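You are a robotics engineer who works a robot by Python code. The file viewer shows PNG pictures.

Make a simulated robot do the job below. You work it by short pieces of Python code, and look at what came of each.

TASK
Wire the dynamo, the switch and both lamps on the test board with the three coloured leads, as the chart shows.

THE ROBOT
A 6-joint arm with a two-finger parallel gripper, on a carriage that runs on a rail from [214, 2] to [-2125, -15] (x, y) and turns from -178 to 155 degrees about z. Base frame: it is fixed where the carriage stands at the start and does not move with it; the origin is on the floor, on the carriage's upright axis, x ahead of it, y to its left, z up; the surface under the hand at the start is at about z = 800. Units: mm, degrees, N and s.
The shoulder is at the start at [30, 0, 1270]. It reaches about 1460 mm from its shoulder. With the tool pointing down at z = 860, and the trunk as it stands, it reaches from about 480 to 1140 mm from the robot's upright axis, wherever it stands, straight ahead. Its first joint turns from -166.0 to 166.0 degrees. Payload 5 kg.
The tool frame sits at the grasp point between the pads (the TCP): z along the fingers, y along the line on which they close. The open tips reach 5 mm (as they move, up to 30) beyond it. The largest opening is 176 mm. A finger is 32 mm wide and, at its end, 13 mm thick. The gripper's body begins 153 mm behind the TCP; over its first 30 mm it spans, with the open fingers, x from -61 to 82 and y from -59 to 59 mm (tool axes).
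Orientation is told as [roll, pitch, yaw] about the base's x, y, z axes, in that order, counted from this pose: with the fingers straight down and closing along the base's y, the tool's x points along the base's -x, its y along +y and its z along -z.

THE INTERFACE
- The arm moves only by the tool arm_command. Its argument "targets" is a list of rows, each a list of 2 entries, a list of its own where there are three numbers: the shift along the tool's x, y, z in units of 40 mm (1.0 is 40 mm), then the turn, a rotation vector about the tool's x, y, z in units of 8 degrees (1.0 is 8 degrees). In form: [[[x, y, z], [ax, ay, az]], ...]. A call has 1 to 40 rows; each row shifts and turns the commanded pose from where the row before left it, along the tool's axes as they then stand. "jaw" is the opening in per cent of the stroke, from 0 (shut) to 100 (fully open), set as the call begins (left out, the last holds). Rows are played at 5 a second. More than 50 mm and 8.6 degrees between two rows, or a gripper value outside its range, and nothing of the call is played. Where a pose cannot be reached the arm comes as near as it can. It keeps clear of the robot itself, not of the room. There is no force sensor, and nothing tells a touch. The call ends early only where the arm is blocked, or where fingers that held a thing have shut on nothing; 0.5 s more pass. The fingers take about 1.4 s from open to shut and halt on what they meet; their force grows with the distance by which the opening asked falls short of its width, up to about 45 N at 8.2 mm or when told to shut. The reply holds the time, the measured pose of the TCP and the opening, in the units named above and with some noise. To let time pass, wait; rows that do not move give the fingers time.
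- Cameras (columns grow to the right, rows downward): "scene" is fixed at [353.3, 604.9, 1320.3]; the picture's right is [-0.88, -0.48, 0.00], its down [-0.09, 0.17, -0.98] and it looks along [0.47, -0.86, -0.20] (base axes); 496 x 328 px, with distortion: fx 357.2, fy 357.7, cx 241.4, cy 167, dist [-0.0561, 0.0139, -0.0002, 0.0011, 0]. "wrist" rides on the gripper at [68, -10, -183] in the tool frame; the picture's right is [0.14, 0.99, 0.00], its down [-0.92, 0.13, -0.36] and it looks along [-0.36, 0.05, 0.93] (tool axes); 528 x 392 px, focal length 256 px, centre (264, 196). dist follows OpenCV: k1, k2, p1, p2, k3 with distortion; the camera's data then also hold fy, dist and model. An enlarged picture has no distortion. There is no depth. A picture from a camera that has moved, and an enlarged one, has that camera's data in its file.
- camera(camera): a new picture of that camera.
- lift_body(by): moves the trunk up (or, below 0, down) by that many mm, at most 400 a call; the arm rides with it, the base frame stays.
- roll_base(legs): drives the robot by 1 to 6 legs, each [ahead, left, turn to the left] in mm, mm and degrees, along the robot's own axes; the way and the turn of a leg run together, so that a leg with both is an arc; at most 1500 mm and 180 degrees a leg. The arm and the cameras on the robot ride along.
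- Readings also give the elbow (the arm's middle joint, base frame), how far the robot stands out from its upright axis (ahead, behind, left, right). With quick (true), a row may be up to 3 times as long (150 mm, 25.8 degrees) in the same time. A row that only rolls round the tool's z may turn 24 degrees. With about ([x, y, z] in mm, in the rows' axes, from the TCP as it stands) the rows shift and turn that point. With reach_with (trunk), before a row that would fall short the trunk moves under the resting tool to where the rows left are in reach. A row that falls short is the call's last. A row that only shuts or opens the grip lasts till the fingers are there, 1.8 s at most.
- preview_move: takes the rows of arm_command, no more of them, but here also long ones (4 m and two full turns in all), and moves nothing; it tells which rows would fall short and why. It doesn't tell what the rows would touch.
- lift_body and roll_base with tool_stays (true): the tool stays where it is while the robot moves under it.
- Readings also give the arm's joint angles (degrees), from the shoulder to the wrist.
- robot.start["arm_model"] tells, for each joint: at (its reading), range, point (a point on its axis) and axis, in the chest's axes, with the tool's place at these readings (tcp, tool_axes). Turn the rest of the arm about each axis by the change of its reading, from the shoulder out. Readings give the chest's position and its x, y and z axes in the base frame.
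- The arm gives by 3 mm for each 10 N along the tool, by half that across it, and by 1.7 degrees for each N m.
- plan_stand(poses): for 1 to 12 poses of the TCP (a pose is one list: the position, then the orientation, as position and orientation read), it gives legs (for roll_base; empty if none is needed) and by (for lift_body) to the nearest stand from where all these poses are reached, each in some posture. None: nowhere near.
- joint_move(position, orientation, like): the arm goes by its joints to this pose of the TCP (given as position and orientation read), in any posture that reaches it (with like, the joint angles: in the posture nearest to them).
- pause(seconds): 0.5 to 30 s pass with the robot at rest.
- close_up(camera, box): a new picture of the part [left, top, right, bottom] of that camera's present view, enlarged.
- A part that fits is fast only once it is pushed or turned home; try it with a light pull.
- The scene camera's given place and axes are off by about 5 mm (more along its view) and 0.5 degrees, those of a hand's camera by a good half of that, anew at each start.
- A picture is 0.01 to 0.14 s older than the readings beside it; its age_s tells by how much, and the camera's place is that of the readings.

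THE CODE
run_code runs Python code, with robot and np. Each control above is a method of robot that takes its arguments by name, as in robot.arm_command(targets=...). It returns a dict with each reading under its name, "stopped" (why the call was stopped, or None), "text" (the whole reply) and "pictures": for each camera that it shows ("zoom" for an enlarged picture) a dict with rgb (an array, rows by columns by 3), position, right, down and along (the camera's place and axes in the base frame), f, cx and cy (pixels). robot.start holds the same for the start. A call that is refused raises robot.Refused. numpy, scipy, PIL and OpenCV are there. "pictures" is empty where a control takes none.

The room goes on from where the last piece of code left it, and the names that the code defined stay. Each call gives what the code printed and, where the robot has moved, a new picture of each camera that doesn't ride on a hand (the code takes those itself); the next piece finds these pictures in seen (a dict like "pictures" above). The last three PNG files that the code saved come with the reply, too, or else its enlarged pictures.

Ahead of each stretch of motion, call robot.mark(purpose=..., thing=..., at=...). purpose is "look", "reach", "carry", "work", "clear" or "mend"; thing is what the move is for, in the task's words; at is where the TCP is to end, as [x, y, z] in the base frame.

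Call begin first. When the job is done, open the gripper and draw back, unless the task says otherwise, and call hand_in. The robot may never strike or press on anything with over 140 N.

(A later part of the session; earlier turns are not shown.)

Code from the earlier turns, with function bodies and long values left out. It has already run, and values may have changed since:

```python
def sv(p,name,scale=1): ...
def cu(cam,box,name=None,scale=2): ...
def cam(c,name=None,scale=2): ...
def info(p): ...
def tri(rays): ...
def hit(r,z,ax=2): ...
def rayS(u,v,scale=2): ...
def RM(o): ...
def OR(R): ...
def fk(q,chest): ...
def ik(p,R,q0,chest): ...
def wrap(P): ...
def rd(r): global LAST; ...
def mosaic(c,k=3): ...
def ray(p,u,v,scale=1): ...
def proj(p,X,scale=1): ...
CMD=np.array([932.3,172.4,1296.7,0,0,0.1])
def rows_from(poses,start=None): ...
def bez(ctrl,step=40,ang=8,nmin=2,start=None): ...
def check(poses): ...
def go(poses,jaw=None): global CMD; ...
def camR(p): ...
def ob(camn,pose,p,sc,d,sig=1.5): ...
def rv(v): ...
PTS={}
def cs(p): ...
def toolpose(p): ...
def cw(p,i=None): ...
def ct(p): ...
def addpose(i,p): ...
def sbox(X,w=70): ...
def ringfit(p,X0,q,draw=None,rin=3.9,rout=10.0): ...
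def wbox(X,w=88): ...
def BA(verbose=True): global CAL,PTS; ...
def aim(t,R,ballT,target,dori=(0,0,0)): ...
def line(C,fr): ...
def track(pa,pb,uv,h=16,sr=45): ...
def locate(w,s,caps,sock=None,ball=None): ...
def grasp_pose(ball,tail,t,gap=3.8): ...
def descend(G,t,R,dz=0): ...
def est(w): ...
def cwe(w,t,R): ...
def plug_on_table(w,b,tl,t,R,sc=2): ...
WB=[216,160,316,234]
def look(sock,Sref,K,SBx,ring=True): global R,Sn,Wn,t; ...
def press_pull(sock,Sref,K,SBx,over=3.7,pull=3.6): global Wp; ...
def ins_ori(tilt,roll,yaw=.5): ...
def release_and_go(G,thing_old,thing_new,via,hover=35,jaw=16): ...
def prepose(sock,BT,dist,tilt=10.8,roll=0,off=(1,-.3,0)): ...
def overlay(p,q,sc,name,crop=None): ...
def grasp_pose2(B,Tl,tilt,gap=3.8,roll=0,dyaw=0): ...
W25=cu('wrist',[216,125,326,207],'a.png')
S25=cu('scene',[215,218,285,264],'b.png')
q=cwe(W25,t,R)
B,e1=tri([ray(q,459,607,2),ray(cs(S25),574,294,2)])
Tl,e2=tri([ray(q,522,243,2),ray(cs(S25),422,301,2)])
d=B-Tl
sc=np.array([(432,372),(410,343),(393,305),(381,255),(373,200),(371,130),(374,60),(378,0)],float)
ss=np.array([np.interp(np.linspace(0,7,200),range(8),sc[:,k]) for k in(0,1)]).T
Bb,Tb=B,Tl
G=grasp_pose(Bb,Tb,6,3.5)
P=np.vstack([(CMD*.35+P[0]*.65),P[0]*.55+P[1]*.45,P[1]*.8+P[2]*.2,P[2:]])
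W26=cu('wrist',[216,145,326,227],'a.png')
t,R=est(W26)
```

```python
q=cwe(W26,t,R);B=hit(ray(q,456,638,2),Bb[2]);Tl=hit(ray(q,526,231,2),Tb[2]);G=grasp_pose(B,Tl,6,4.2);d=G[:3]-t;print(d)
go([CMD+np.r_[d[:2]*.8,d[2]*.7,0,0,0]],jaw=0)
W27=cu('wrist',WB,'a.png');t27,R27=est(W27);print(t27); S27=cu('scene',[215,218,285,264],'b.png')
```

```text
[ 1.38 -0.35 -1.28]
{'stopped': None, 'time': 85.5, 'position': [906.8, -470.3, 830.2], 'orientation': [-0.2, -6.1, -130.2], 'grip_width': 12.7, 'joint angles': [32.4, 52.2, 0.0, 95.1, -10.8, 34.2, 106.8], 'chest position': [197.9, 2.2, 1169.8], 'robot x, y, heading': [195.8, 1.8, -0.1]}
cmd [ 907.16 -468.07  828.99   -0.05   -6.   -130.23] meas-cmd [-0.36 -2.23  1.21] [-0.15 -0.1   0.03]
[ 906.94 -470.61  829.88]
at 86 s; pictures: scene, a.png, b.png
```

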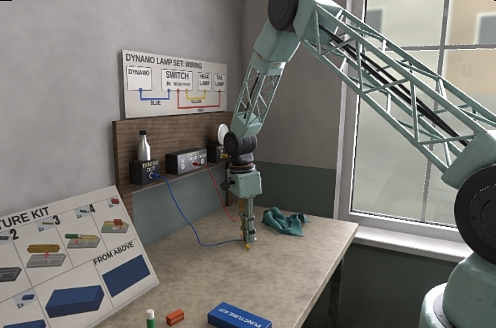

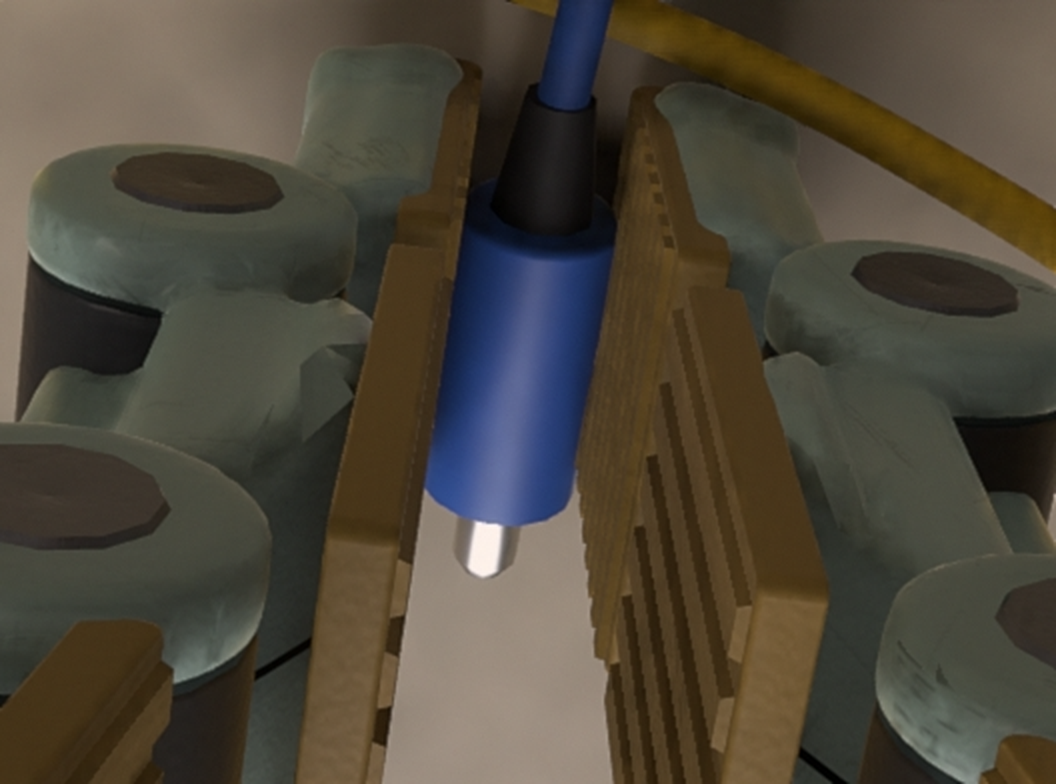

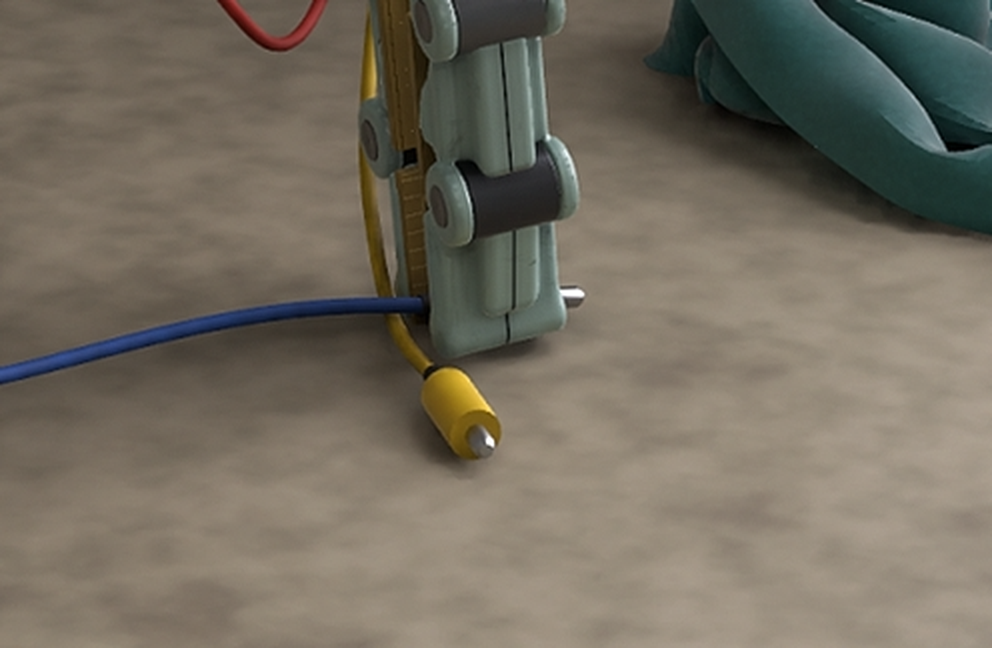

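```python
addpose(27,W27)
ob('s',27,S27,2,{'T:k1-':(438,206),'T:k1+':(369,138),'T:k2-':(423,15),'T:b1b':(573,296),'T:b1t':(422,304)})
ob('w',27,W27,2,{'T:b1b':(484,548),'T:b1t':(563,97)},2)
BA(['IN','T:b1b','T:b1t'])
BT=PTS['T:b1b'].copy();d=BT-PTS['T:b1t'];tl=np.degrees(np.arctan2(d[2],-d[0]));print('tilt',tl,d)
E=prepose(PTS['IN'],BT,18,tilt=float(np.clip(tl,10.5,12)),roll=0,off=(.7,-.8,.3));print(E)
P=bez([CMD+[-5,0,150,0,0,0],[890,-400,1090,0,-10,-55],E-[110,0,-3,0,0,0],E-[8,0,0,0,0,0]])
P=np.vstack([P,E-[2,0,0,0,0,0],E]);check(P);print(P[::3])
pv=robot.preview_move(targets=rows_from(P));print(pv['text'])
if 'every row' in pv['text']:
    robot.mark(purpose='carry',thing='blue lead',at=E[:3].tolist())
    go(P)
    W28=cu('wrist',[212,165,322,247],'a.png'); SB28=sbox(E[:3]+[0,0,15]); S28=cu('scene',SB28,'b.png'); cu('scene',[150,140,330,305],'c.png')
```

```text
pose 27 [ 0.28 -0.63 -0.64] [-0.    0.01  0.14]
rms 0.4892751621568368 cal [ 3.84 -6.46  0.84 -0.01  0.76  0.2   1.3  -0.74  1.14  0.37 -0.04 -0.09
 15.7   4.11 29.3 ] 
sd [0.95 0.77 1.02 0.04 0.05 0.04 0.31 0.29 0.67 0.06 0.07 0.06 0.16 0.67
 0.72]
 big ('s', 18, 'T:r2b') [-1.93 -1.21]
IN [1117.69 -372.43 1068.93] [0.39 0.38 0.76]
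T:b1b [-25.83  -0.22  28.01] [0.32 0.23 0.85]
T:b1t [16.22  0.2  20.15] [0.26 0.21 0.86]
lastpose corr [ 0.34  0.17  0.11  0.03 -0.01  0.01]
tilt 10.57946627214682 [-42.04  -0.43   7.85]
[1068.46 -371.68 1091.42    0.    -10.58    0.5 ]
n 22 min [ 25.66  32.83   0.    84.13 -11.14  34.82 -30.53   0.  ] max [ 32.31  50.86   0.   101.37   6.58  46.99 106.22   0.  ] end [ 25.66  39.53   0.    84.13   6.36  46.99 -30.12   0.  ]
[[ 906.54 -467.73  846.42   -0.05   -6.02 -129.85]
 [ 904.07 -453.25  944.73   -0.04   -6.83 -113.05]
 [ 908.09 -434.32 1002.27   -0.03   -7.84  -89.81]
 [ 918.44 -416.43 1040.07   -0.02   -8.74  -66.56]
 [ 936.82 -399.58 1066.84   -0.01   -9.52  -43.31]
 [ 969.07 -383.95 1084.84   -0.    -10.17  -20.06]
 [1043.02 -372.01 1091.82   -0.    -10.57   -0.12]
 [1068.46 -371.68 1091.42    0.    -10.58    0.5 ]]
every row is in reach
{'stopped': None, 'time': 90.2, 'position': [1068.7, -372.3, 1090.3], 'orientation': [0.2, -10.4, 0.4], 'grip_width': 12.7, 'joint angles': [25.8, 39.6, 0.0, 84.0, 6.6, 47.2, -30.2], 'chest position': [198.1, 2.2, 1169.8], 'robot x, y, heading': [195.8, 1.8, -0.1]}
cmd [1068.46 -371.68 1091.42    0.    -10.58    0.5 ] meas-cmd [ 0.24 -0.62 -1.12] [ 0.2   0.18 -0.1 ]
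at 90 s; pictures: scene, a.png, b.png, c.png
```

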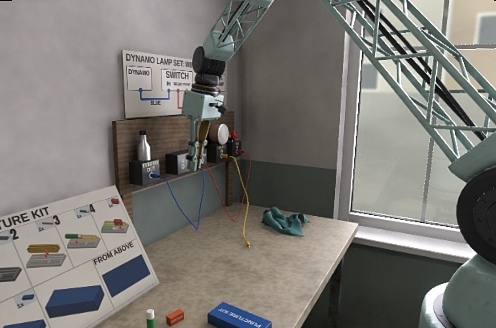

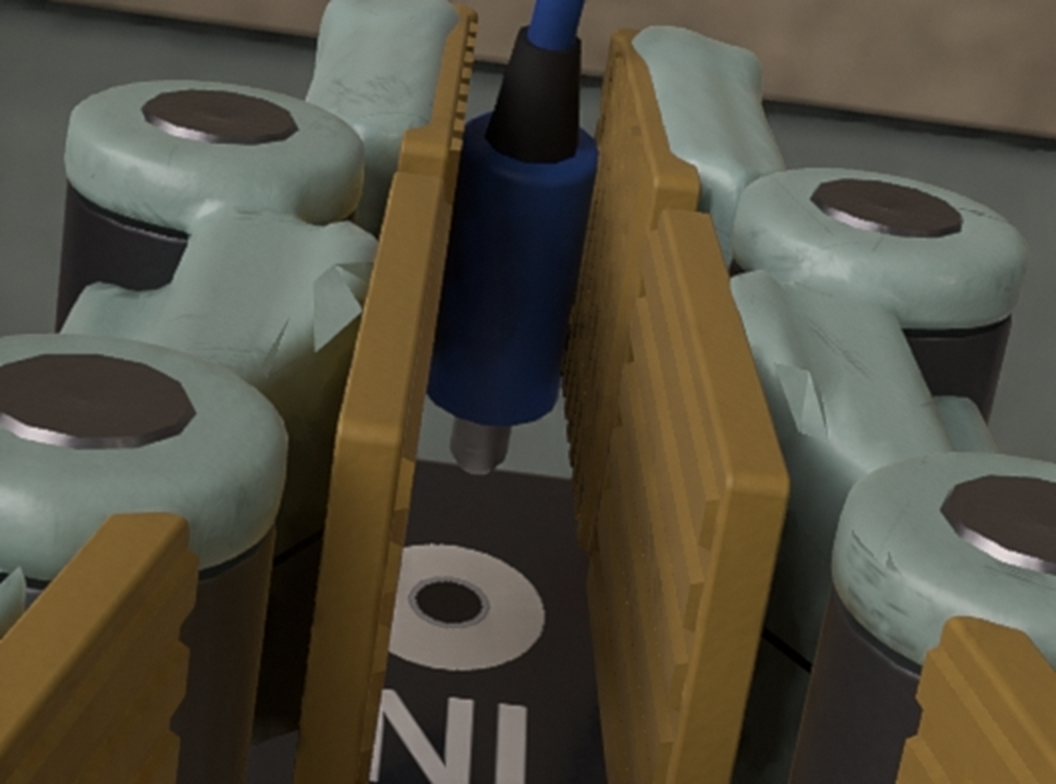

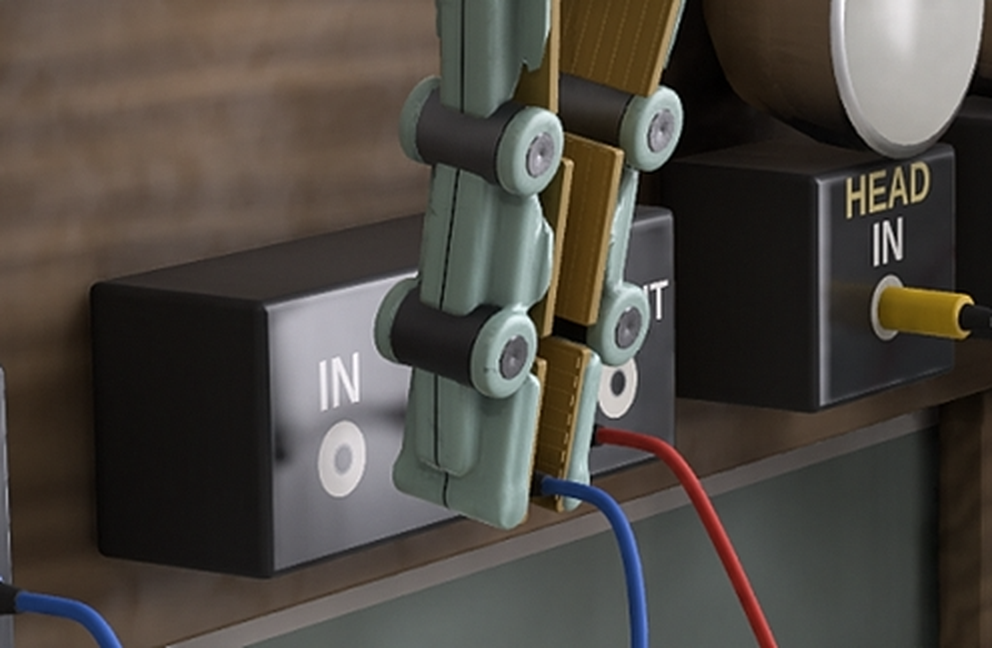

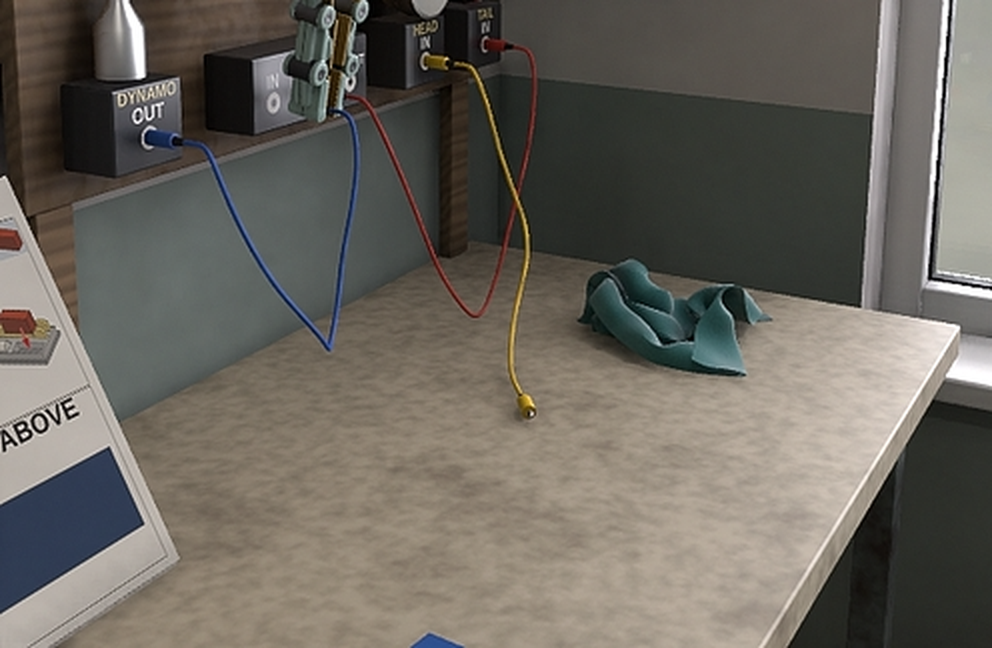

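```python
addpose(28,W28)
K28={'T:k1+':(513,356),'T:k1-':(628,327),'T:k2+':(540,154),'T:k2-':(662,130)}
ob('s',28,S28,2,{**K28,'T:b1t':(544,486)})
uv,rr,e=ringfit(W28,PTS['IN'],cw(W28),rin=3.2,rout=9.4);print(uv*2,rr,e);ob('w',28,W28,1,{'IN':uv},.5)
BA(['IN','T:b1t','T:b1b'])
BT=PTS['T:b1b'].copy()
t,R=CAL['pz'][28];e=PTS['IN']-t-R@BT;print(t,OR(R),'sock-ball',e, proj(ct(W28),BT,2),R@(BT-PTS['T:b1t']))
if np.hypot(e[1],e[2])<3 and 15<e[0]<22:
    robot.mark(purpose='work',thing='blue lead into switch IN',at=[1094,-372,1092])
    D=e[0]-5
    go([CMD+[D*f,e[1]*.8-.2,e[2]*.75,0,0,.5] for f in (.42,.78,.95,1)])
    look('IN',S28,K28,SB28)
```

```text
pose 28 [-0.54  0.63  1.24] [-0.15 -0.25  0.07]
[448.19 601.7 ] [3.2  9.34] 0.09567513593843979
rms 0.48824044126772564 cal [ 3.88 -6.54  0.77 -0.01  0.77  0.21  1.27 -0.73  1.16  0.37 -0.04 -0.08
 15.7   4.14 29.3 ] 
sd [0.95 0.76 1.02 0.04 0.05 0.04 0.31 0.29 0.67 0.06 0.06 0.05 0.16 0.67
 0.72]
 big ('s', 18, 'T:r2b') [-1.92 -1.21]
IN [1117.69 -372.4  1068.88] [0.34 0.31 0.74]
T:b1b [-25.81  -0.23  27.95] [0.32 0.22 0.84]
T:b1t [16.22  0.19 19.97] [0.23 0.2  0.76]
lastpose corr [ 0.   -0.1   0.53  0.01  0.01 -0.02]
[1068.43 -372.09 1091.45] [  0.13 -10.51   0.42] sock-ball [18.79 -0.36  0.2 ] [478.98 446.23] [42.78 -0.1  -0.17]
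{'stopped': None, 'time': 91.6, 'position': [1083.0, -371.9, 1091.6], 'orientation': [0.1, -10.7, 0.8], 'grip_width': 12.7, 'joint angles': [25.4, 40.6, 0.0, 81.8, 6.4, 48.3, -30.1], 'chest position': [198.0, 2.3, 1169.8], 'robot x, y, heading': [195.8, 1.8, -0.1]}
cmd [1082.25 -372.17 1091.57    0.    -10.58    1.  ] meas-cmd [0.75 0.27 0.03] [ 0.1  -0.12 -0.2 ]
ring [474.54 582.05] [3.16 9.39] 0.11
tool [1083.02 -372.38 1092.09] [  0.06 -10.64   0.79] vs read [-0.66 -0.52 -0.16] maxres 0.9 tool-cmd [ 0.77 -0.21  0.52]
sock-ball [ 4.15 -0.23 -0.51]
at 92 s; pictures: scene, a.png, b.png
```

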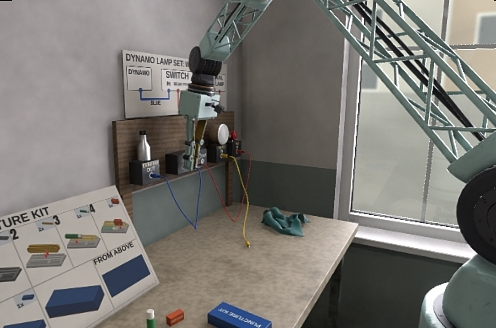

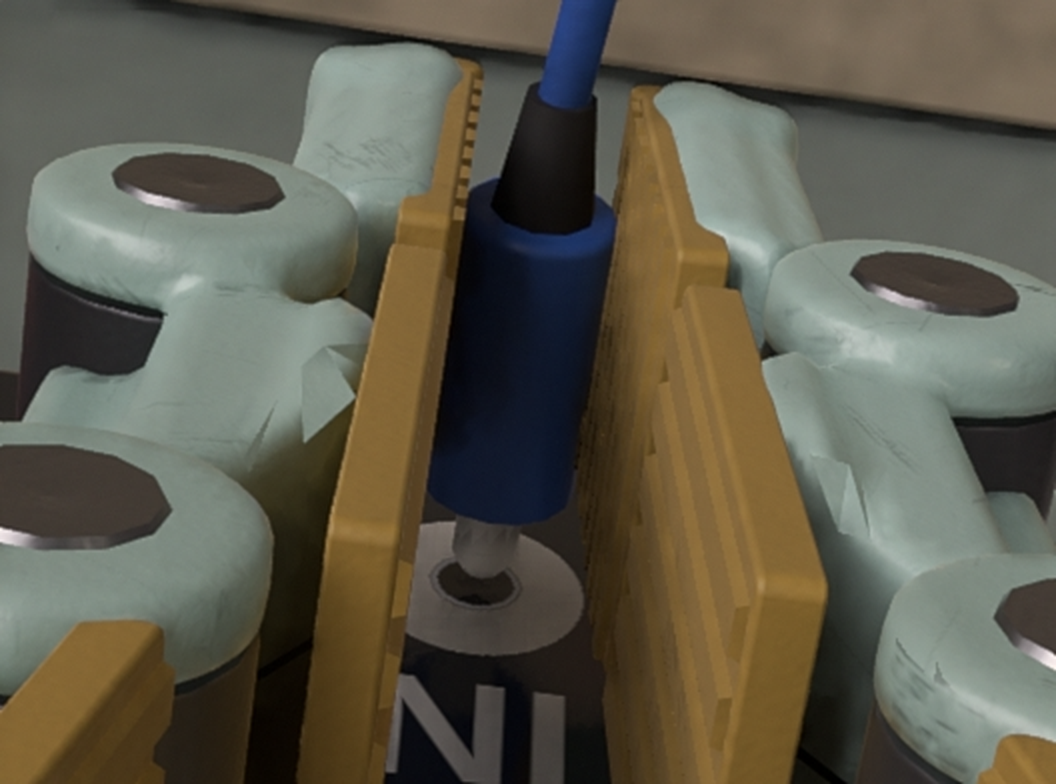

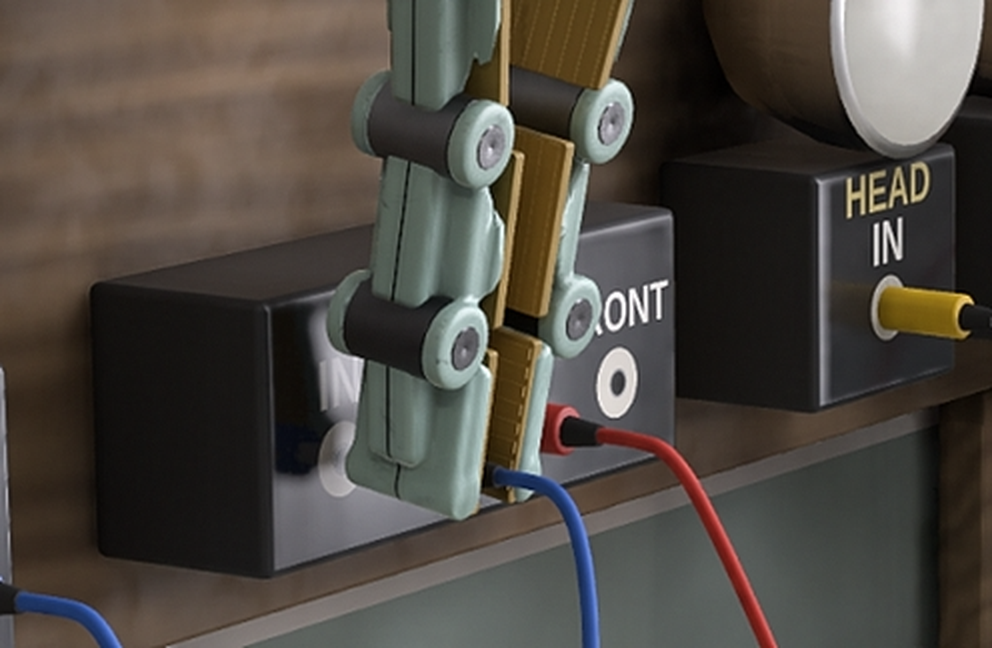

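```python
go([CMD+[d,-.2,-.2,0,0,0] for d in (2.5,5)])
look('IN',S28,K28,SB28,False)
e=PTS['IN']-t-R@BT
if e[0]<1 and np.hypot(e[1],e[2]+.2)<.8:
    press_pull('IN',S28,K28,SB28,over=3.9,pull=3.4)
    S29=cu('scene',[215,218,285,264],'b.png')
```

```text
{'stopped': None, 'time': 92.4, 'position': [1087.7, -372.4, 1092.3], 'orientation': [0.3, -10.5, 0.9], 'grip_width': 12.7, 'joint angles': [25.4, 41.1, 0.0, 80.8, 6.4, 48.9, -30.0], 'chest position': [197.7, 2.3, 1169.8], 'robot x, y, heading': [195.7, 1.8, -0.1]}
cmd [1087.25 -372.37 1091.37    0.    -10.58    1.  ] meas-cmd [ 0.45 -0.03  0.93] [ 0.3   0.08 -0.1 ]
tool [1087.96 -373.12 1091.6 ] [  0.24 -10.48   0.89] vs read [-0.47 -0.3  -0.15] maxres 0.7 tool-cmd [ 0.71 -0.75  0.24]
sock-ball [-0.72  0.36  0.07]
seat 1094.0953511461225 10.746872364394676
{'stopped': None, 'time': 93.6, 'position': [1095.5, -372.7, 1091.8], 'orientation': [0.2, -10.2, 0.9], 'grip_width': 12.7, 'joint angles': [25.1, 41.9, 0.0, 79.2, 6.1, 50.1, -29.6], 'chest position': [197.4, 1.8, 1169.4], 'robot x, y, heading': [195.7, 1.8, -0.1]}
cmd [1098.   -372.37 1091.37    0.    -10.58    1.  ] meas-cmd [-2.5  -0.33  0.43] [ 0.2   0.38 -0.1 ]
tool [1094.82 -372.43 1091.89] [  0.23 -10.18   0.96] vs read [-0.77 -0.5  -0.39] maxres 1.0 tool-cmd [-3.17 -0.06  0.52]
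sock-ball [-7.47 -0.36 -0.06]
{'stopped': None, 'time': 94.5, 'position': [1095.3, -372.6, 1091.5], 'orientation': [0.2, -10.6, 0.9], 'grip_width': 12.7, 'joint angles': [25.2, 41.5, 0.0, 79.9, 6.4, 49.2, -29.8], 'chest position': [198.6, 1.6, 1170.0], 'robot x, y, heading': [196.0, 1.8, -0.1]}
cmd [1090.7  -372.37 1091.37    0.    -10.58    1.  ] meas-cmd [ 4.6  -0.23  0.13] [ 0.2  -0.02 -0.1 ]
tool [1094.97 -372.69 1091.56] [  0.14 -10.63   0.93] vs read [-0.44 -0.3  -0.15] maxres 1.0 tool-cmd [ 4.27 -0.32  0.19]
sock-ball [-7.79 -0.04  0.03]
shift of face / plug px [-0.96  1.72] [-0.25 -0.14]
at 95 s; pictures: scene, c.png, a.png, b.png
```

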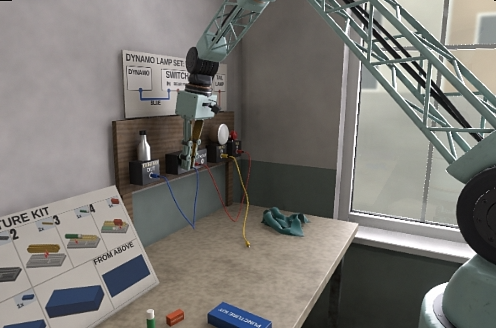

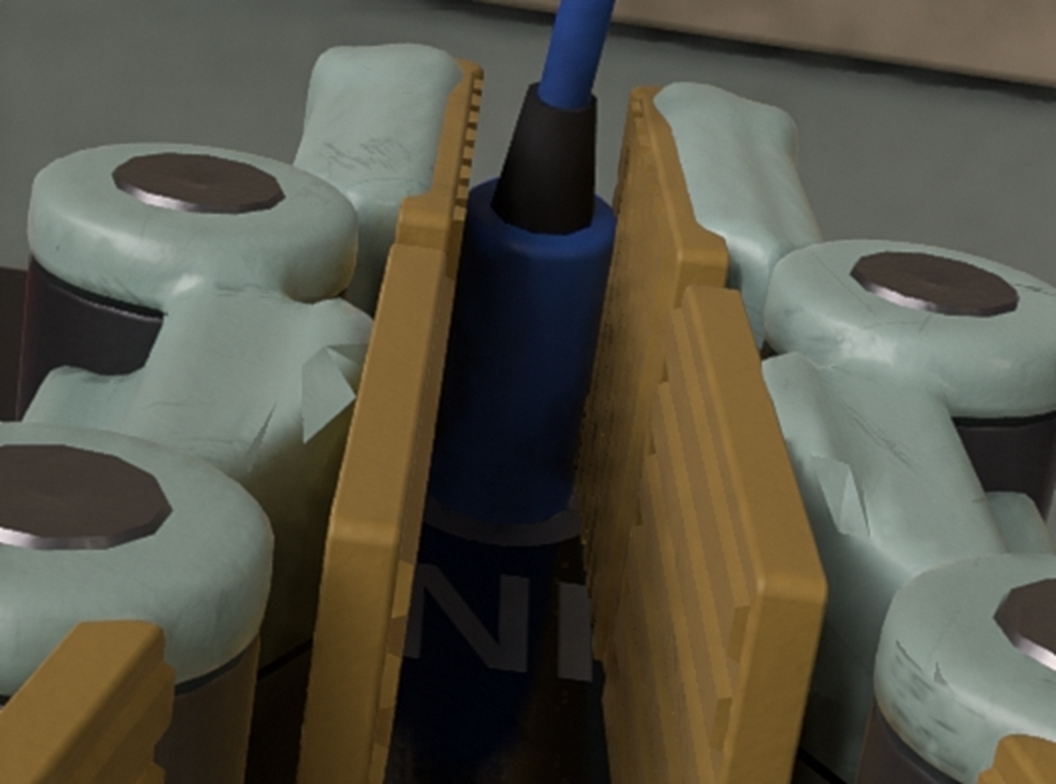

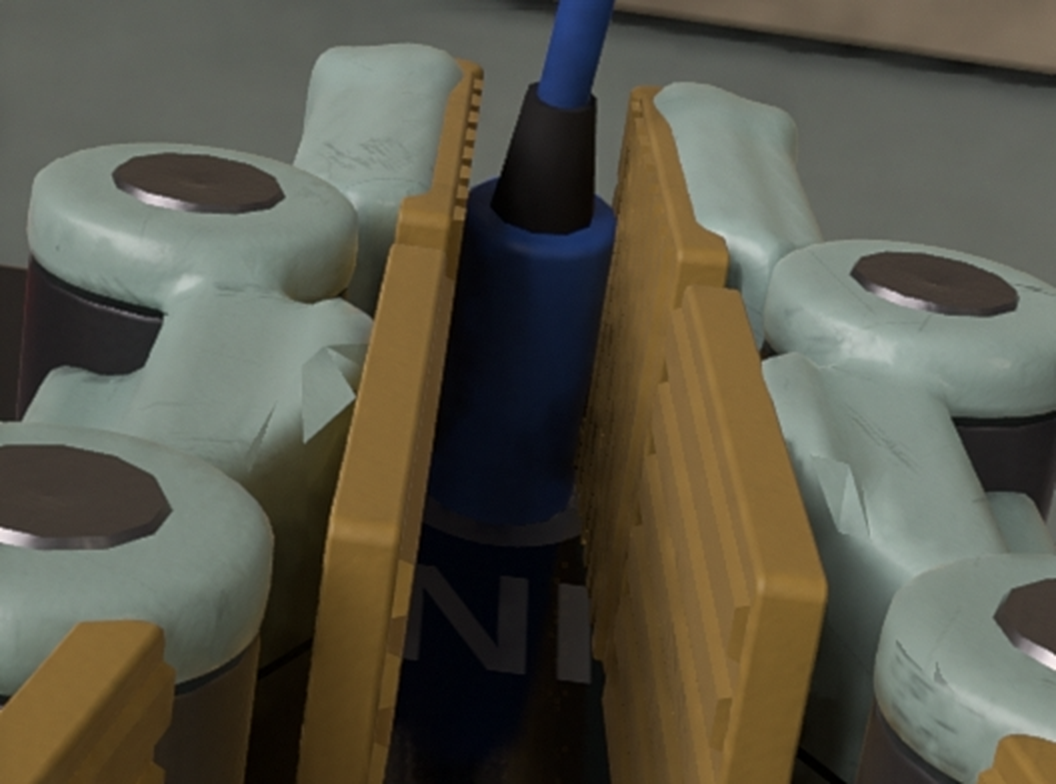

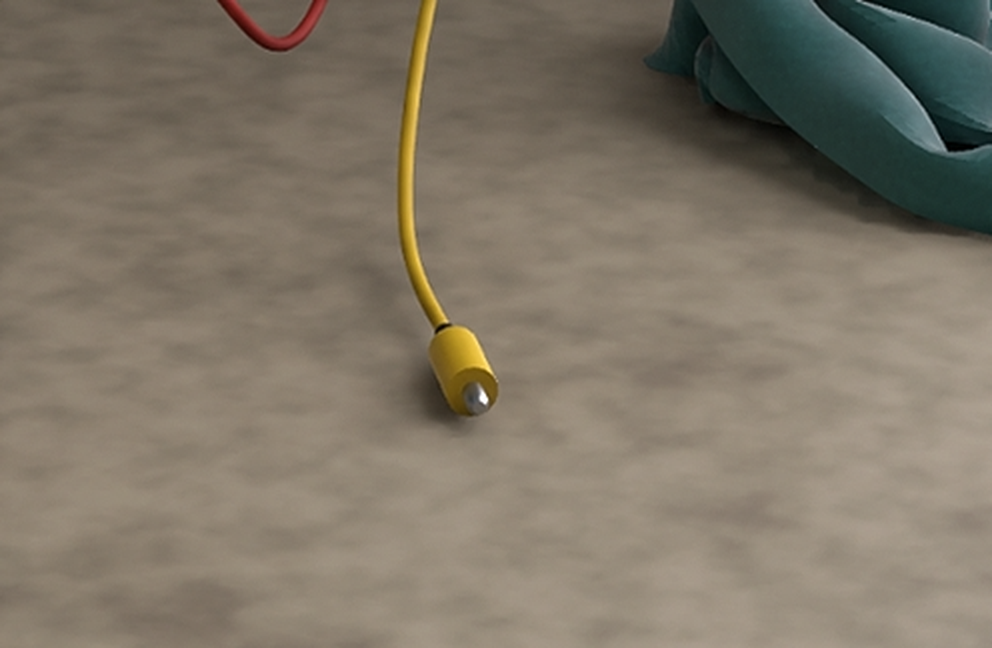

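```python
B=hit(ray(cs(S29),477,401,2),805.8);Tl=hit(ray(cs(S29),443,330,2),805.6);print(B,Tl,np.linalg.norm(B-Tl))
G=grasp_pose(B,Tl,11);print(G)
qq,e=ik(G[:3],RM(G[3:]),[33,52,0,95,10,40,-165],np.array(LAST['chest position']));print(qq)
if qq[6]<-166:
    for ro in (2,3,4,5):
        G=grasp_pose2(B,Tl,11,3.8,ro);qq,e=ik(G[:3],RM(G[3:]),[33,52,0,95,10,40,-165],np.array(LAST['chest position']));print(ro,G,qq)
else:
    Pz=release_and_go(G,'blue lead','yellow lead',[[900,-400,1140,0,-11,45]],hover=40)
    W30=cu('wrist',[216,135,316,209],'a.png');t,R=est(W30)
    S30=cu('scene',[215,218,285,264],'b.png')
```

```text
[ 879.29 -419.79  805.8 ] [ 906.76 -453.79  805.6 ] 43.6997543694806
[ 899.3  -444.56  830.56    0.    -11.    128.94]
[  34.9    54.34    0.     89.76    4.2    46.55 -167.  ]
2 [ 899.98 -444.01  830.96    2.04  -10.99  128.55] [  34.12   54.53    0.     89.19    1.78   47.39 -164.19]
3 [ 900.32 -443.74  831.15    3.06  -10.98  128.36] [  33.73   54.64    0.     88.89    0.6    47.86 -162.83]
4 [ 900.65 -443.47  831.33    4.07  -10.97  128.16] [  33.35   54.76    0.     88.58   -0.55   48.34 -161.49]
5 [ 900.99 -443.2   831.51    5.09  -10.96  127.97] [  32.97   54.9     0.     88.27   -1.68   48.85 -160.18]
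at 95 s; pictures: none, as the robot has not moved
```

```python
G=grasp_pose2(B,Tl,10.5,3.8,2)
Pz=release_and_go(G,'blue lead','yellow lead',[[900,-400,1140,0,-11,45]],hover=40)
W30=cu('wrist',[216,135,316,209],'a.png');t,R=est(W30)
S30=cu('scene',[215,218,285,264],'b.png')
```

```text
{'stopped': None, 'time': 95.3, 'position': [1095.9, -373.2, 1093.3], 'orientation': [0.0, -10.4, 0.9], 'grip_width': 28.6, 'joint angles': [25.1, 41.7, 0.0, 79.4, 5.9, 49.7, -29.4], 'chest position': [196.9, 1.6, 1170.3], 'robot x, y, heading': [195.7, 1.8, -0.1]}
cmd [1093.1  -372.37 1091.37    0.    -10.58    1.  ] meas-cmd [ 2.8  -0.83  1.93] [ 0.    0.18 -0.1 ]
n 21 min [  25.04   35.74    0.     79.95    1.59   49.21 -164.05    0.  ] max [ 34.92  51.78   0.    89.79  13.3   56.37 -29.57   0.  ] end [  34.05   51.78    0.     89.63    1.59   49.21 -164.05    0.  ]
every row is in reach
{'stopped': None, 'time': 100.1, 'position': [897.2, -444.3, 868.8], 'orientation': [1.7, -10.7, 128.7], 'grip_width': 28.6, 'joint angles': [34.4, 51.9, 0.0, 89.6, 1.8, 49.3, -164.4], 'chest position': [196.9, 1.7, 1170.3], 'robot x, y, heading': [195.7, 1.8, -0.1]}
cmd [ 898.34 -443.54  869.87    1.98  -10.49  128.67] meas-cmd [-1.14 -0.76 -1.07] [-0.28 -0.21  0.03]
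at 100 s; pictures: scene, c.png, a.png, b.png
```

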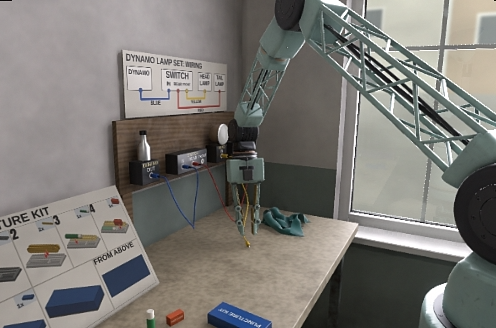

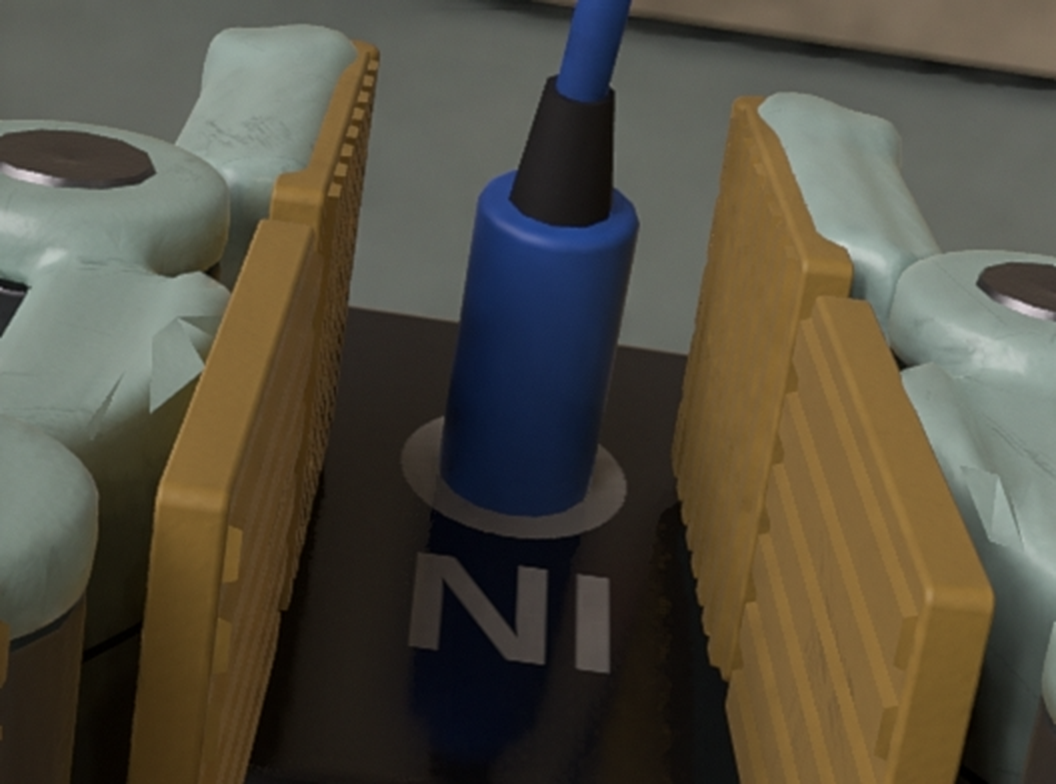

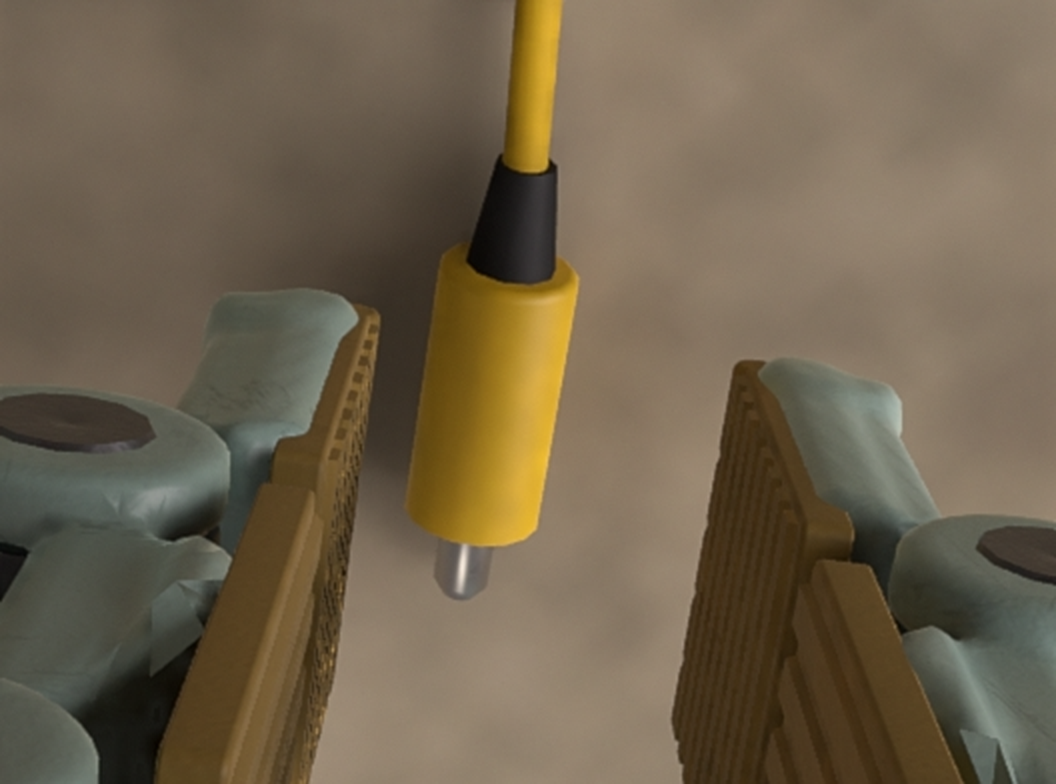

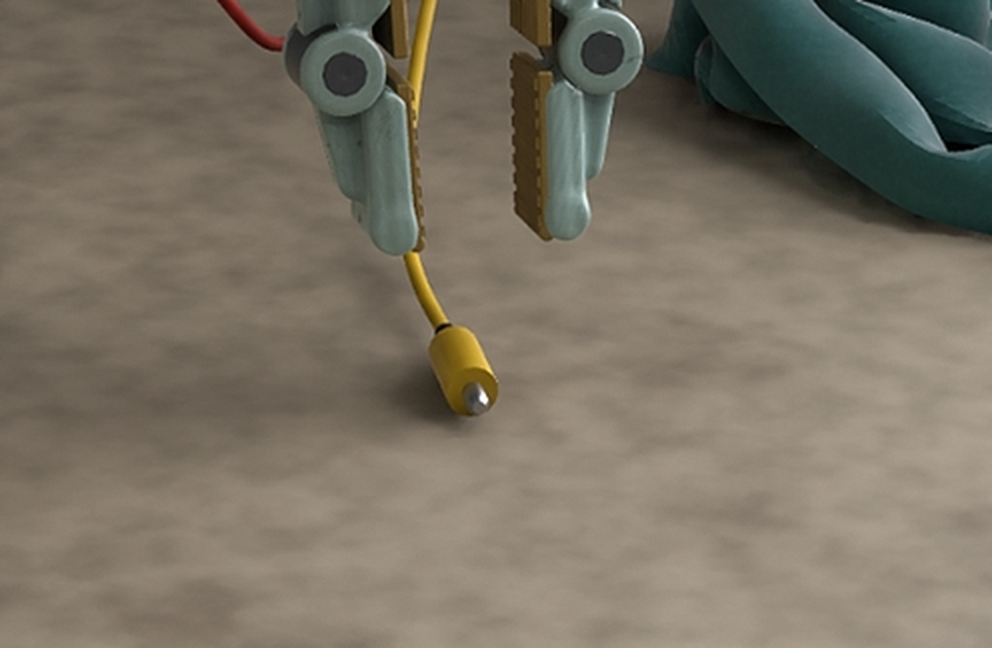

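```python
q=cwe(W30,t,R)
print(tri([ray(q,461,573,2),ray(cs(S30),477,401,2)]),tri([ray(q,527,164,2),ray(cs(S30),443,330,2)]))
B,Tl=plug_on_table(W30,(461,573),(527,164),t,R);G=grasp_pose2(B,Tl,10.5,3.8,2);print(G,t)
P=np.array(descend(G,t,R,.2))
go(P)
W31=cu('wrist',WB,'a.png');t,R=est(W31);print(t)
```

```text
(array([ 878.66, -418.51,  806.44]), [0.0, 0.0]) (array([ 905.54, -451.99,  806.57]), [0.2, 0.2])
plug [ 878.42 -418.23  805.8 ] [ 905.03 -451.84  805.6 ] len 42.86790978583974
[ 898.47 -442.16  830.87    2.03  -10.49  128.  ] [ 896.5  -443.88  869.02]
{'stopped': None, 'time': 101.2, 'position': [900.7, -443.6, 832.6], 'orientation': [2.0, -10.5, 127.9], 'grip_width': 28.6, 'joint angles': [34.2, 54.3, 0.0, 89.4, 1.9, 46.9, -163.6], 'chest position': [197.0, 1.6, 1170.3], 'robot x, y, heading': [195.8, 1.8, -0.1]}
cmd [ 900.3  -441.83  831.93    1.98  -10.49  127.95] meas-cmd [ 0.4  -1.77  0.67] [ 0.02 -0.01 -0.05]
[ 899.76 -443.94  832.82]
at 101 s; pictures: scene, a.png
```

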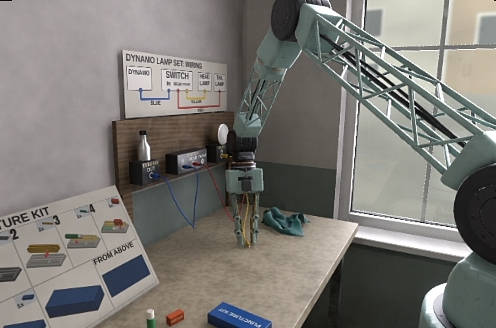

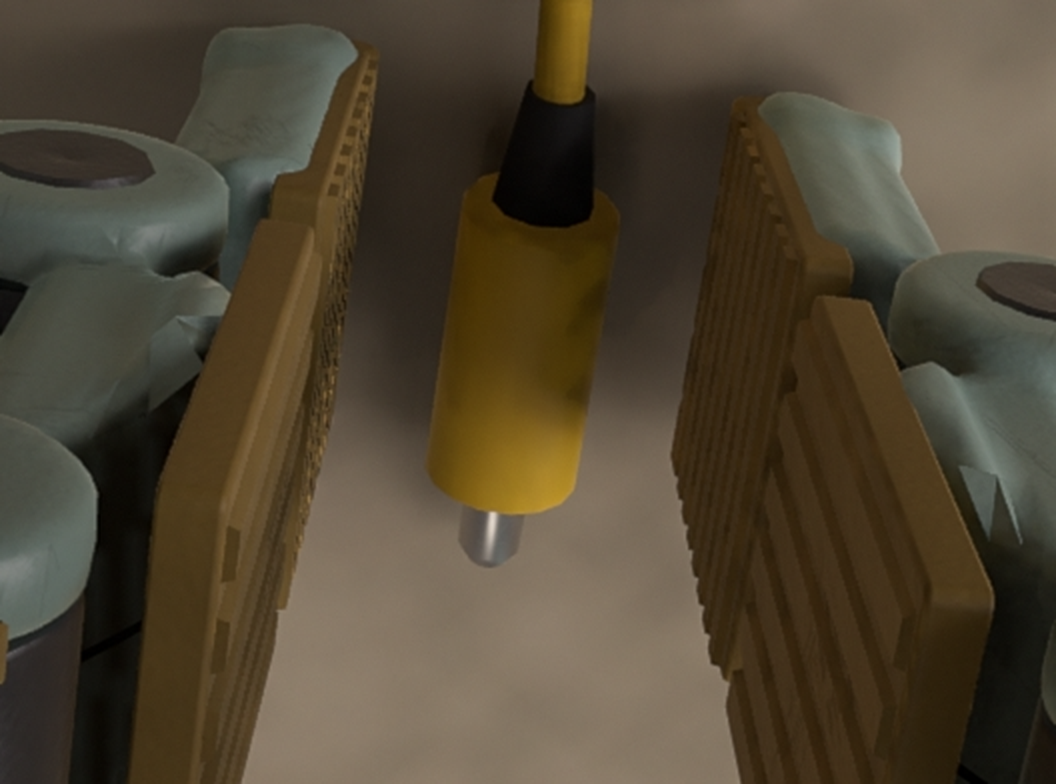

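```python
B,Tl=plug_on_table(W31,(490,538),(561,92),t,R);G=grasp_pose2(B,Tl,10.5,4.3,2);d=G[:3]-t;print(d)
go([CMD+np.r_[d[:2]*.7,d[2]*.75,0,0,0]],jaw=0)
W32=cu('wrist',WB,'a.png');t32,R32=est(W32);print(t32); S32=cu('scene',[215,218,285,264],'b.png')
```

```text
plug [ 878.61 -419.24  805.8 ] [ 905.4  -452.96  805.6 ] len 43.059038013373964
[-0.69  0.34 -1.94]
{'stopped': None, 'time': 101.9, 'position': [899.4, -442.5, 831.7], 'orientation': [2.0, -10.5, 127.9], 'grip_width': 12.9, 'joint angles': [34.2, 54.3, 0.0, 89.6, 2.0, 46.7, -163.7], 'chest position': [197.0, 1.7, 1170.3], 'robot x, y, heading': [195.8, 1.8, -0.1]}
cmd [ 899.82 -441.58  830.47    1.98  -10.49  127.95] meas-cmd [-0.42 -0.92  1.23] [ 0.02 -0.01 -0.05]
[ 899.29 -442.55  830.51]
at 102 s; pictures: scene, a.png, b.png
```

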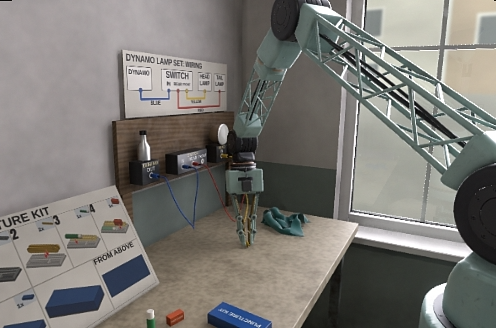

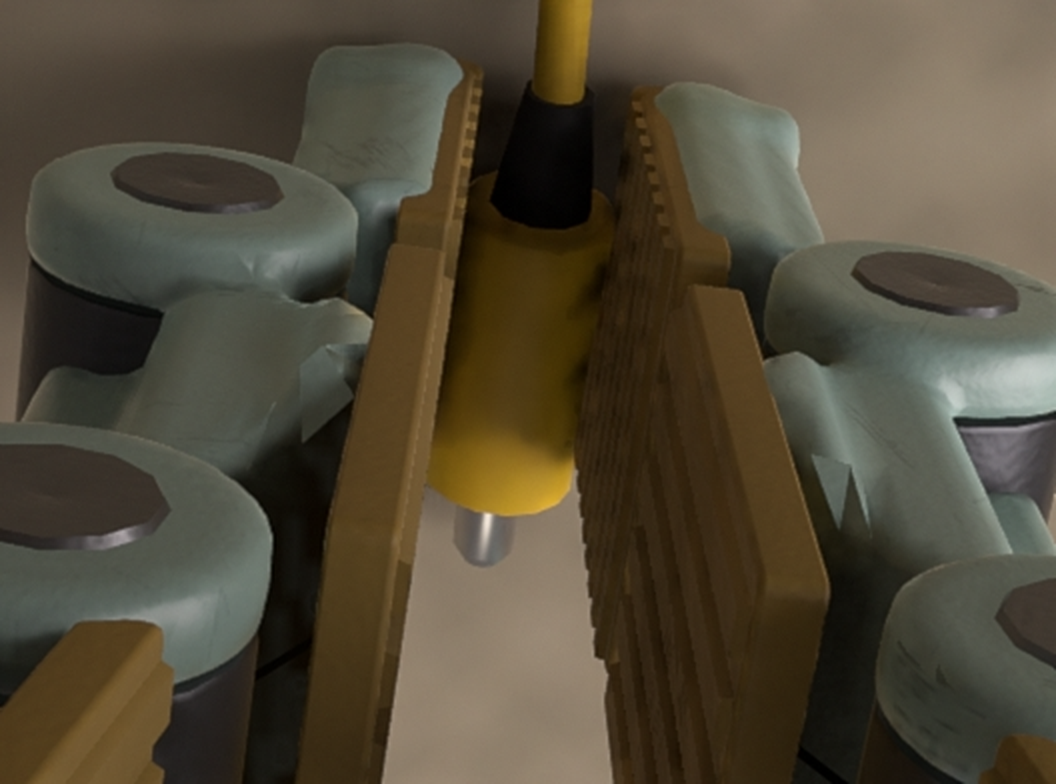

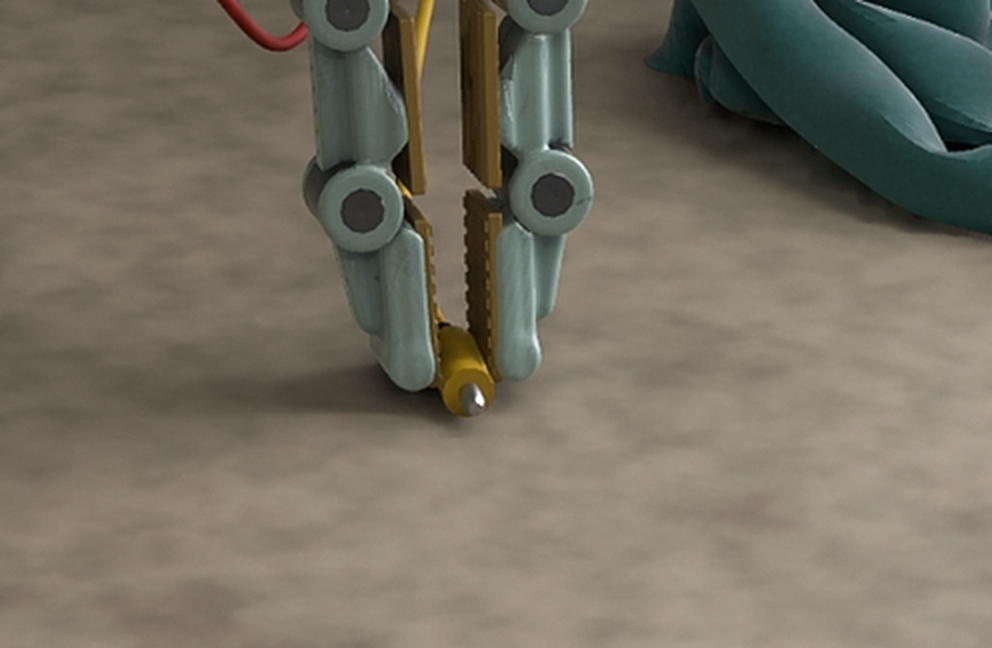

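```python
B,Tl=plug_on_table(W32,(483,539),(560,93),t32,R32);BT=R32.T@(B-t32);TT=R32.T@(Tl-t32);print(BT,TT)
E=prepose(PTS['FRONT'],BT,18,tilt=10.5,roll=0,off=(.4,-.6,.5));print(E)
P=bez([CMD+[5,-5,150,0,0,0],[910,-470,1090,0,-10.5,55],E-[110,0,-3,0,0,0],E-[8,0,0,0,0,0]])
P=np.vstack([P,E-[2,0,0,0,0,0],E]);check(P);print(P[::3])
pv=robot.preview_move(targets=rows_from(P));print(pv['text'])
if 'every row' in pv['text']:
    robot.mark(purpose='carry',thing='yellow lead',at=E[:3].tolist())
    go(P)
    W33=cu('wrist',[212,165,322,247],'a.png'); SB33=sbox(E[:3]+[0,0,15]); S33=cu('scene',SB33,'b.png'); cu('scene',[150,140,330,305],'c.png')
```

```text
plug [ 879.7  -418.49  805.8 ] [ 905.79 -452.18  805.6 ] len 42.60762500612083
[-26.    -0.34  29.95] [15.93  0.05 22.4 ]
[1069.13 -491.82 1093.2     0.    -10.5     0.5 ]
n 22 min [  32.31   39.11    0.     73.4     1.92   47.74 -163.19    0.  ] max [ 37.87  53.29   0.    89.56  13.18  56.2  -36.59   0.  ] end [ 32.31  44.56   0.    73.4    7.07  53.39 -36.59   0.  ]
[[ 900.4  -442.25  847.49    1.97  -10.49  127.6 ]
 [ 905.75 -450.08  945.14    1.59  -10.49  111.52]
 [ 914.1  -458.83 1003.06    1.11  -10.5    88.8 ]
 [ 926.22 -467.23 1041.      0.7   -10.5    66.08]
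 [ 944.33 -475.6  1067.93    0.37  -10.5    43.36]
 [ 974.21 -484.08 1086.19    0.12  -10.5    20.64]
 [1044.1  -491.58 1093.59    0.    -10.5     1.1 ]
 [1069.13 -491.82 1093.2     0.    -10.5     0.5 ]]
every row is in reach
{'stopped': None, 'time': 106.6, 'position': [1070.9, -495.6, 1092.7], 'orientation': [-0.2, -10.6, 0.4], 'grip_width': 12.9, 'joint angles': [32.5, 44.7, 0.0, 73.2, 7.0, 53.2, -36.5], 'chest position': [197.0, 1.7, 1170.3], 'robot x, y, heading': [195.7, 1.8, -0.1]}
cmd [1069.13 -491.82 1093.2     0.    -10.5     0.5 ] meas-cmd [ 1.77 -3.78 -0.5 ] [-0.2 -0.1 -0.1]
at 107 s; pictures: scene, a.png, b.png, c.png
```

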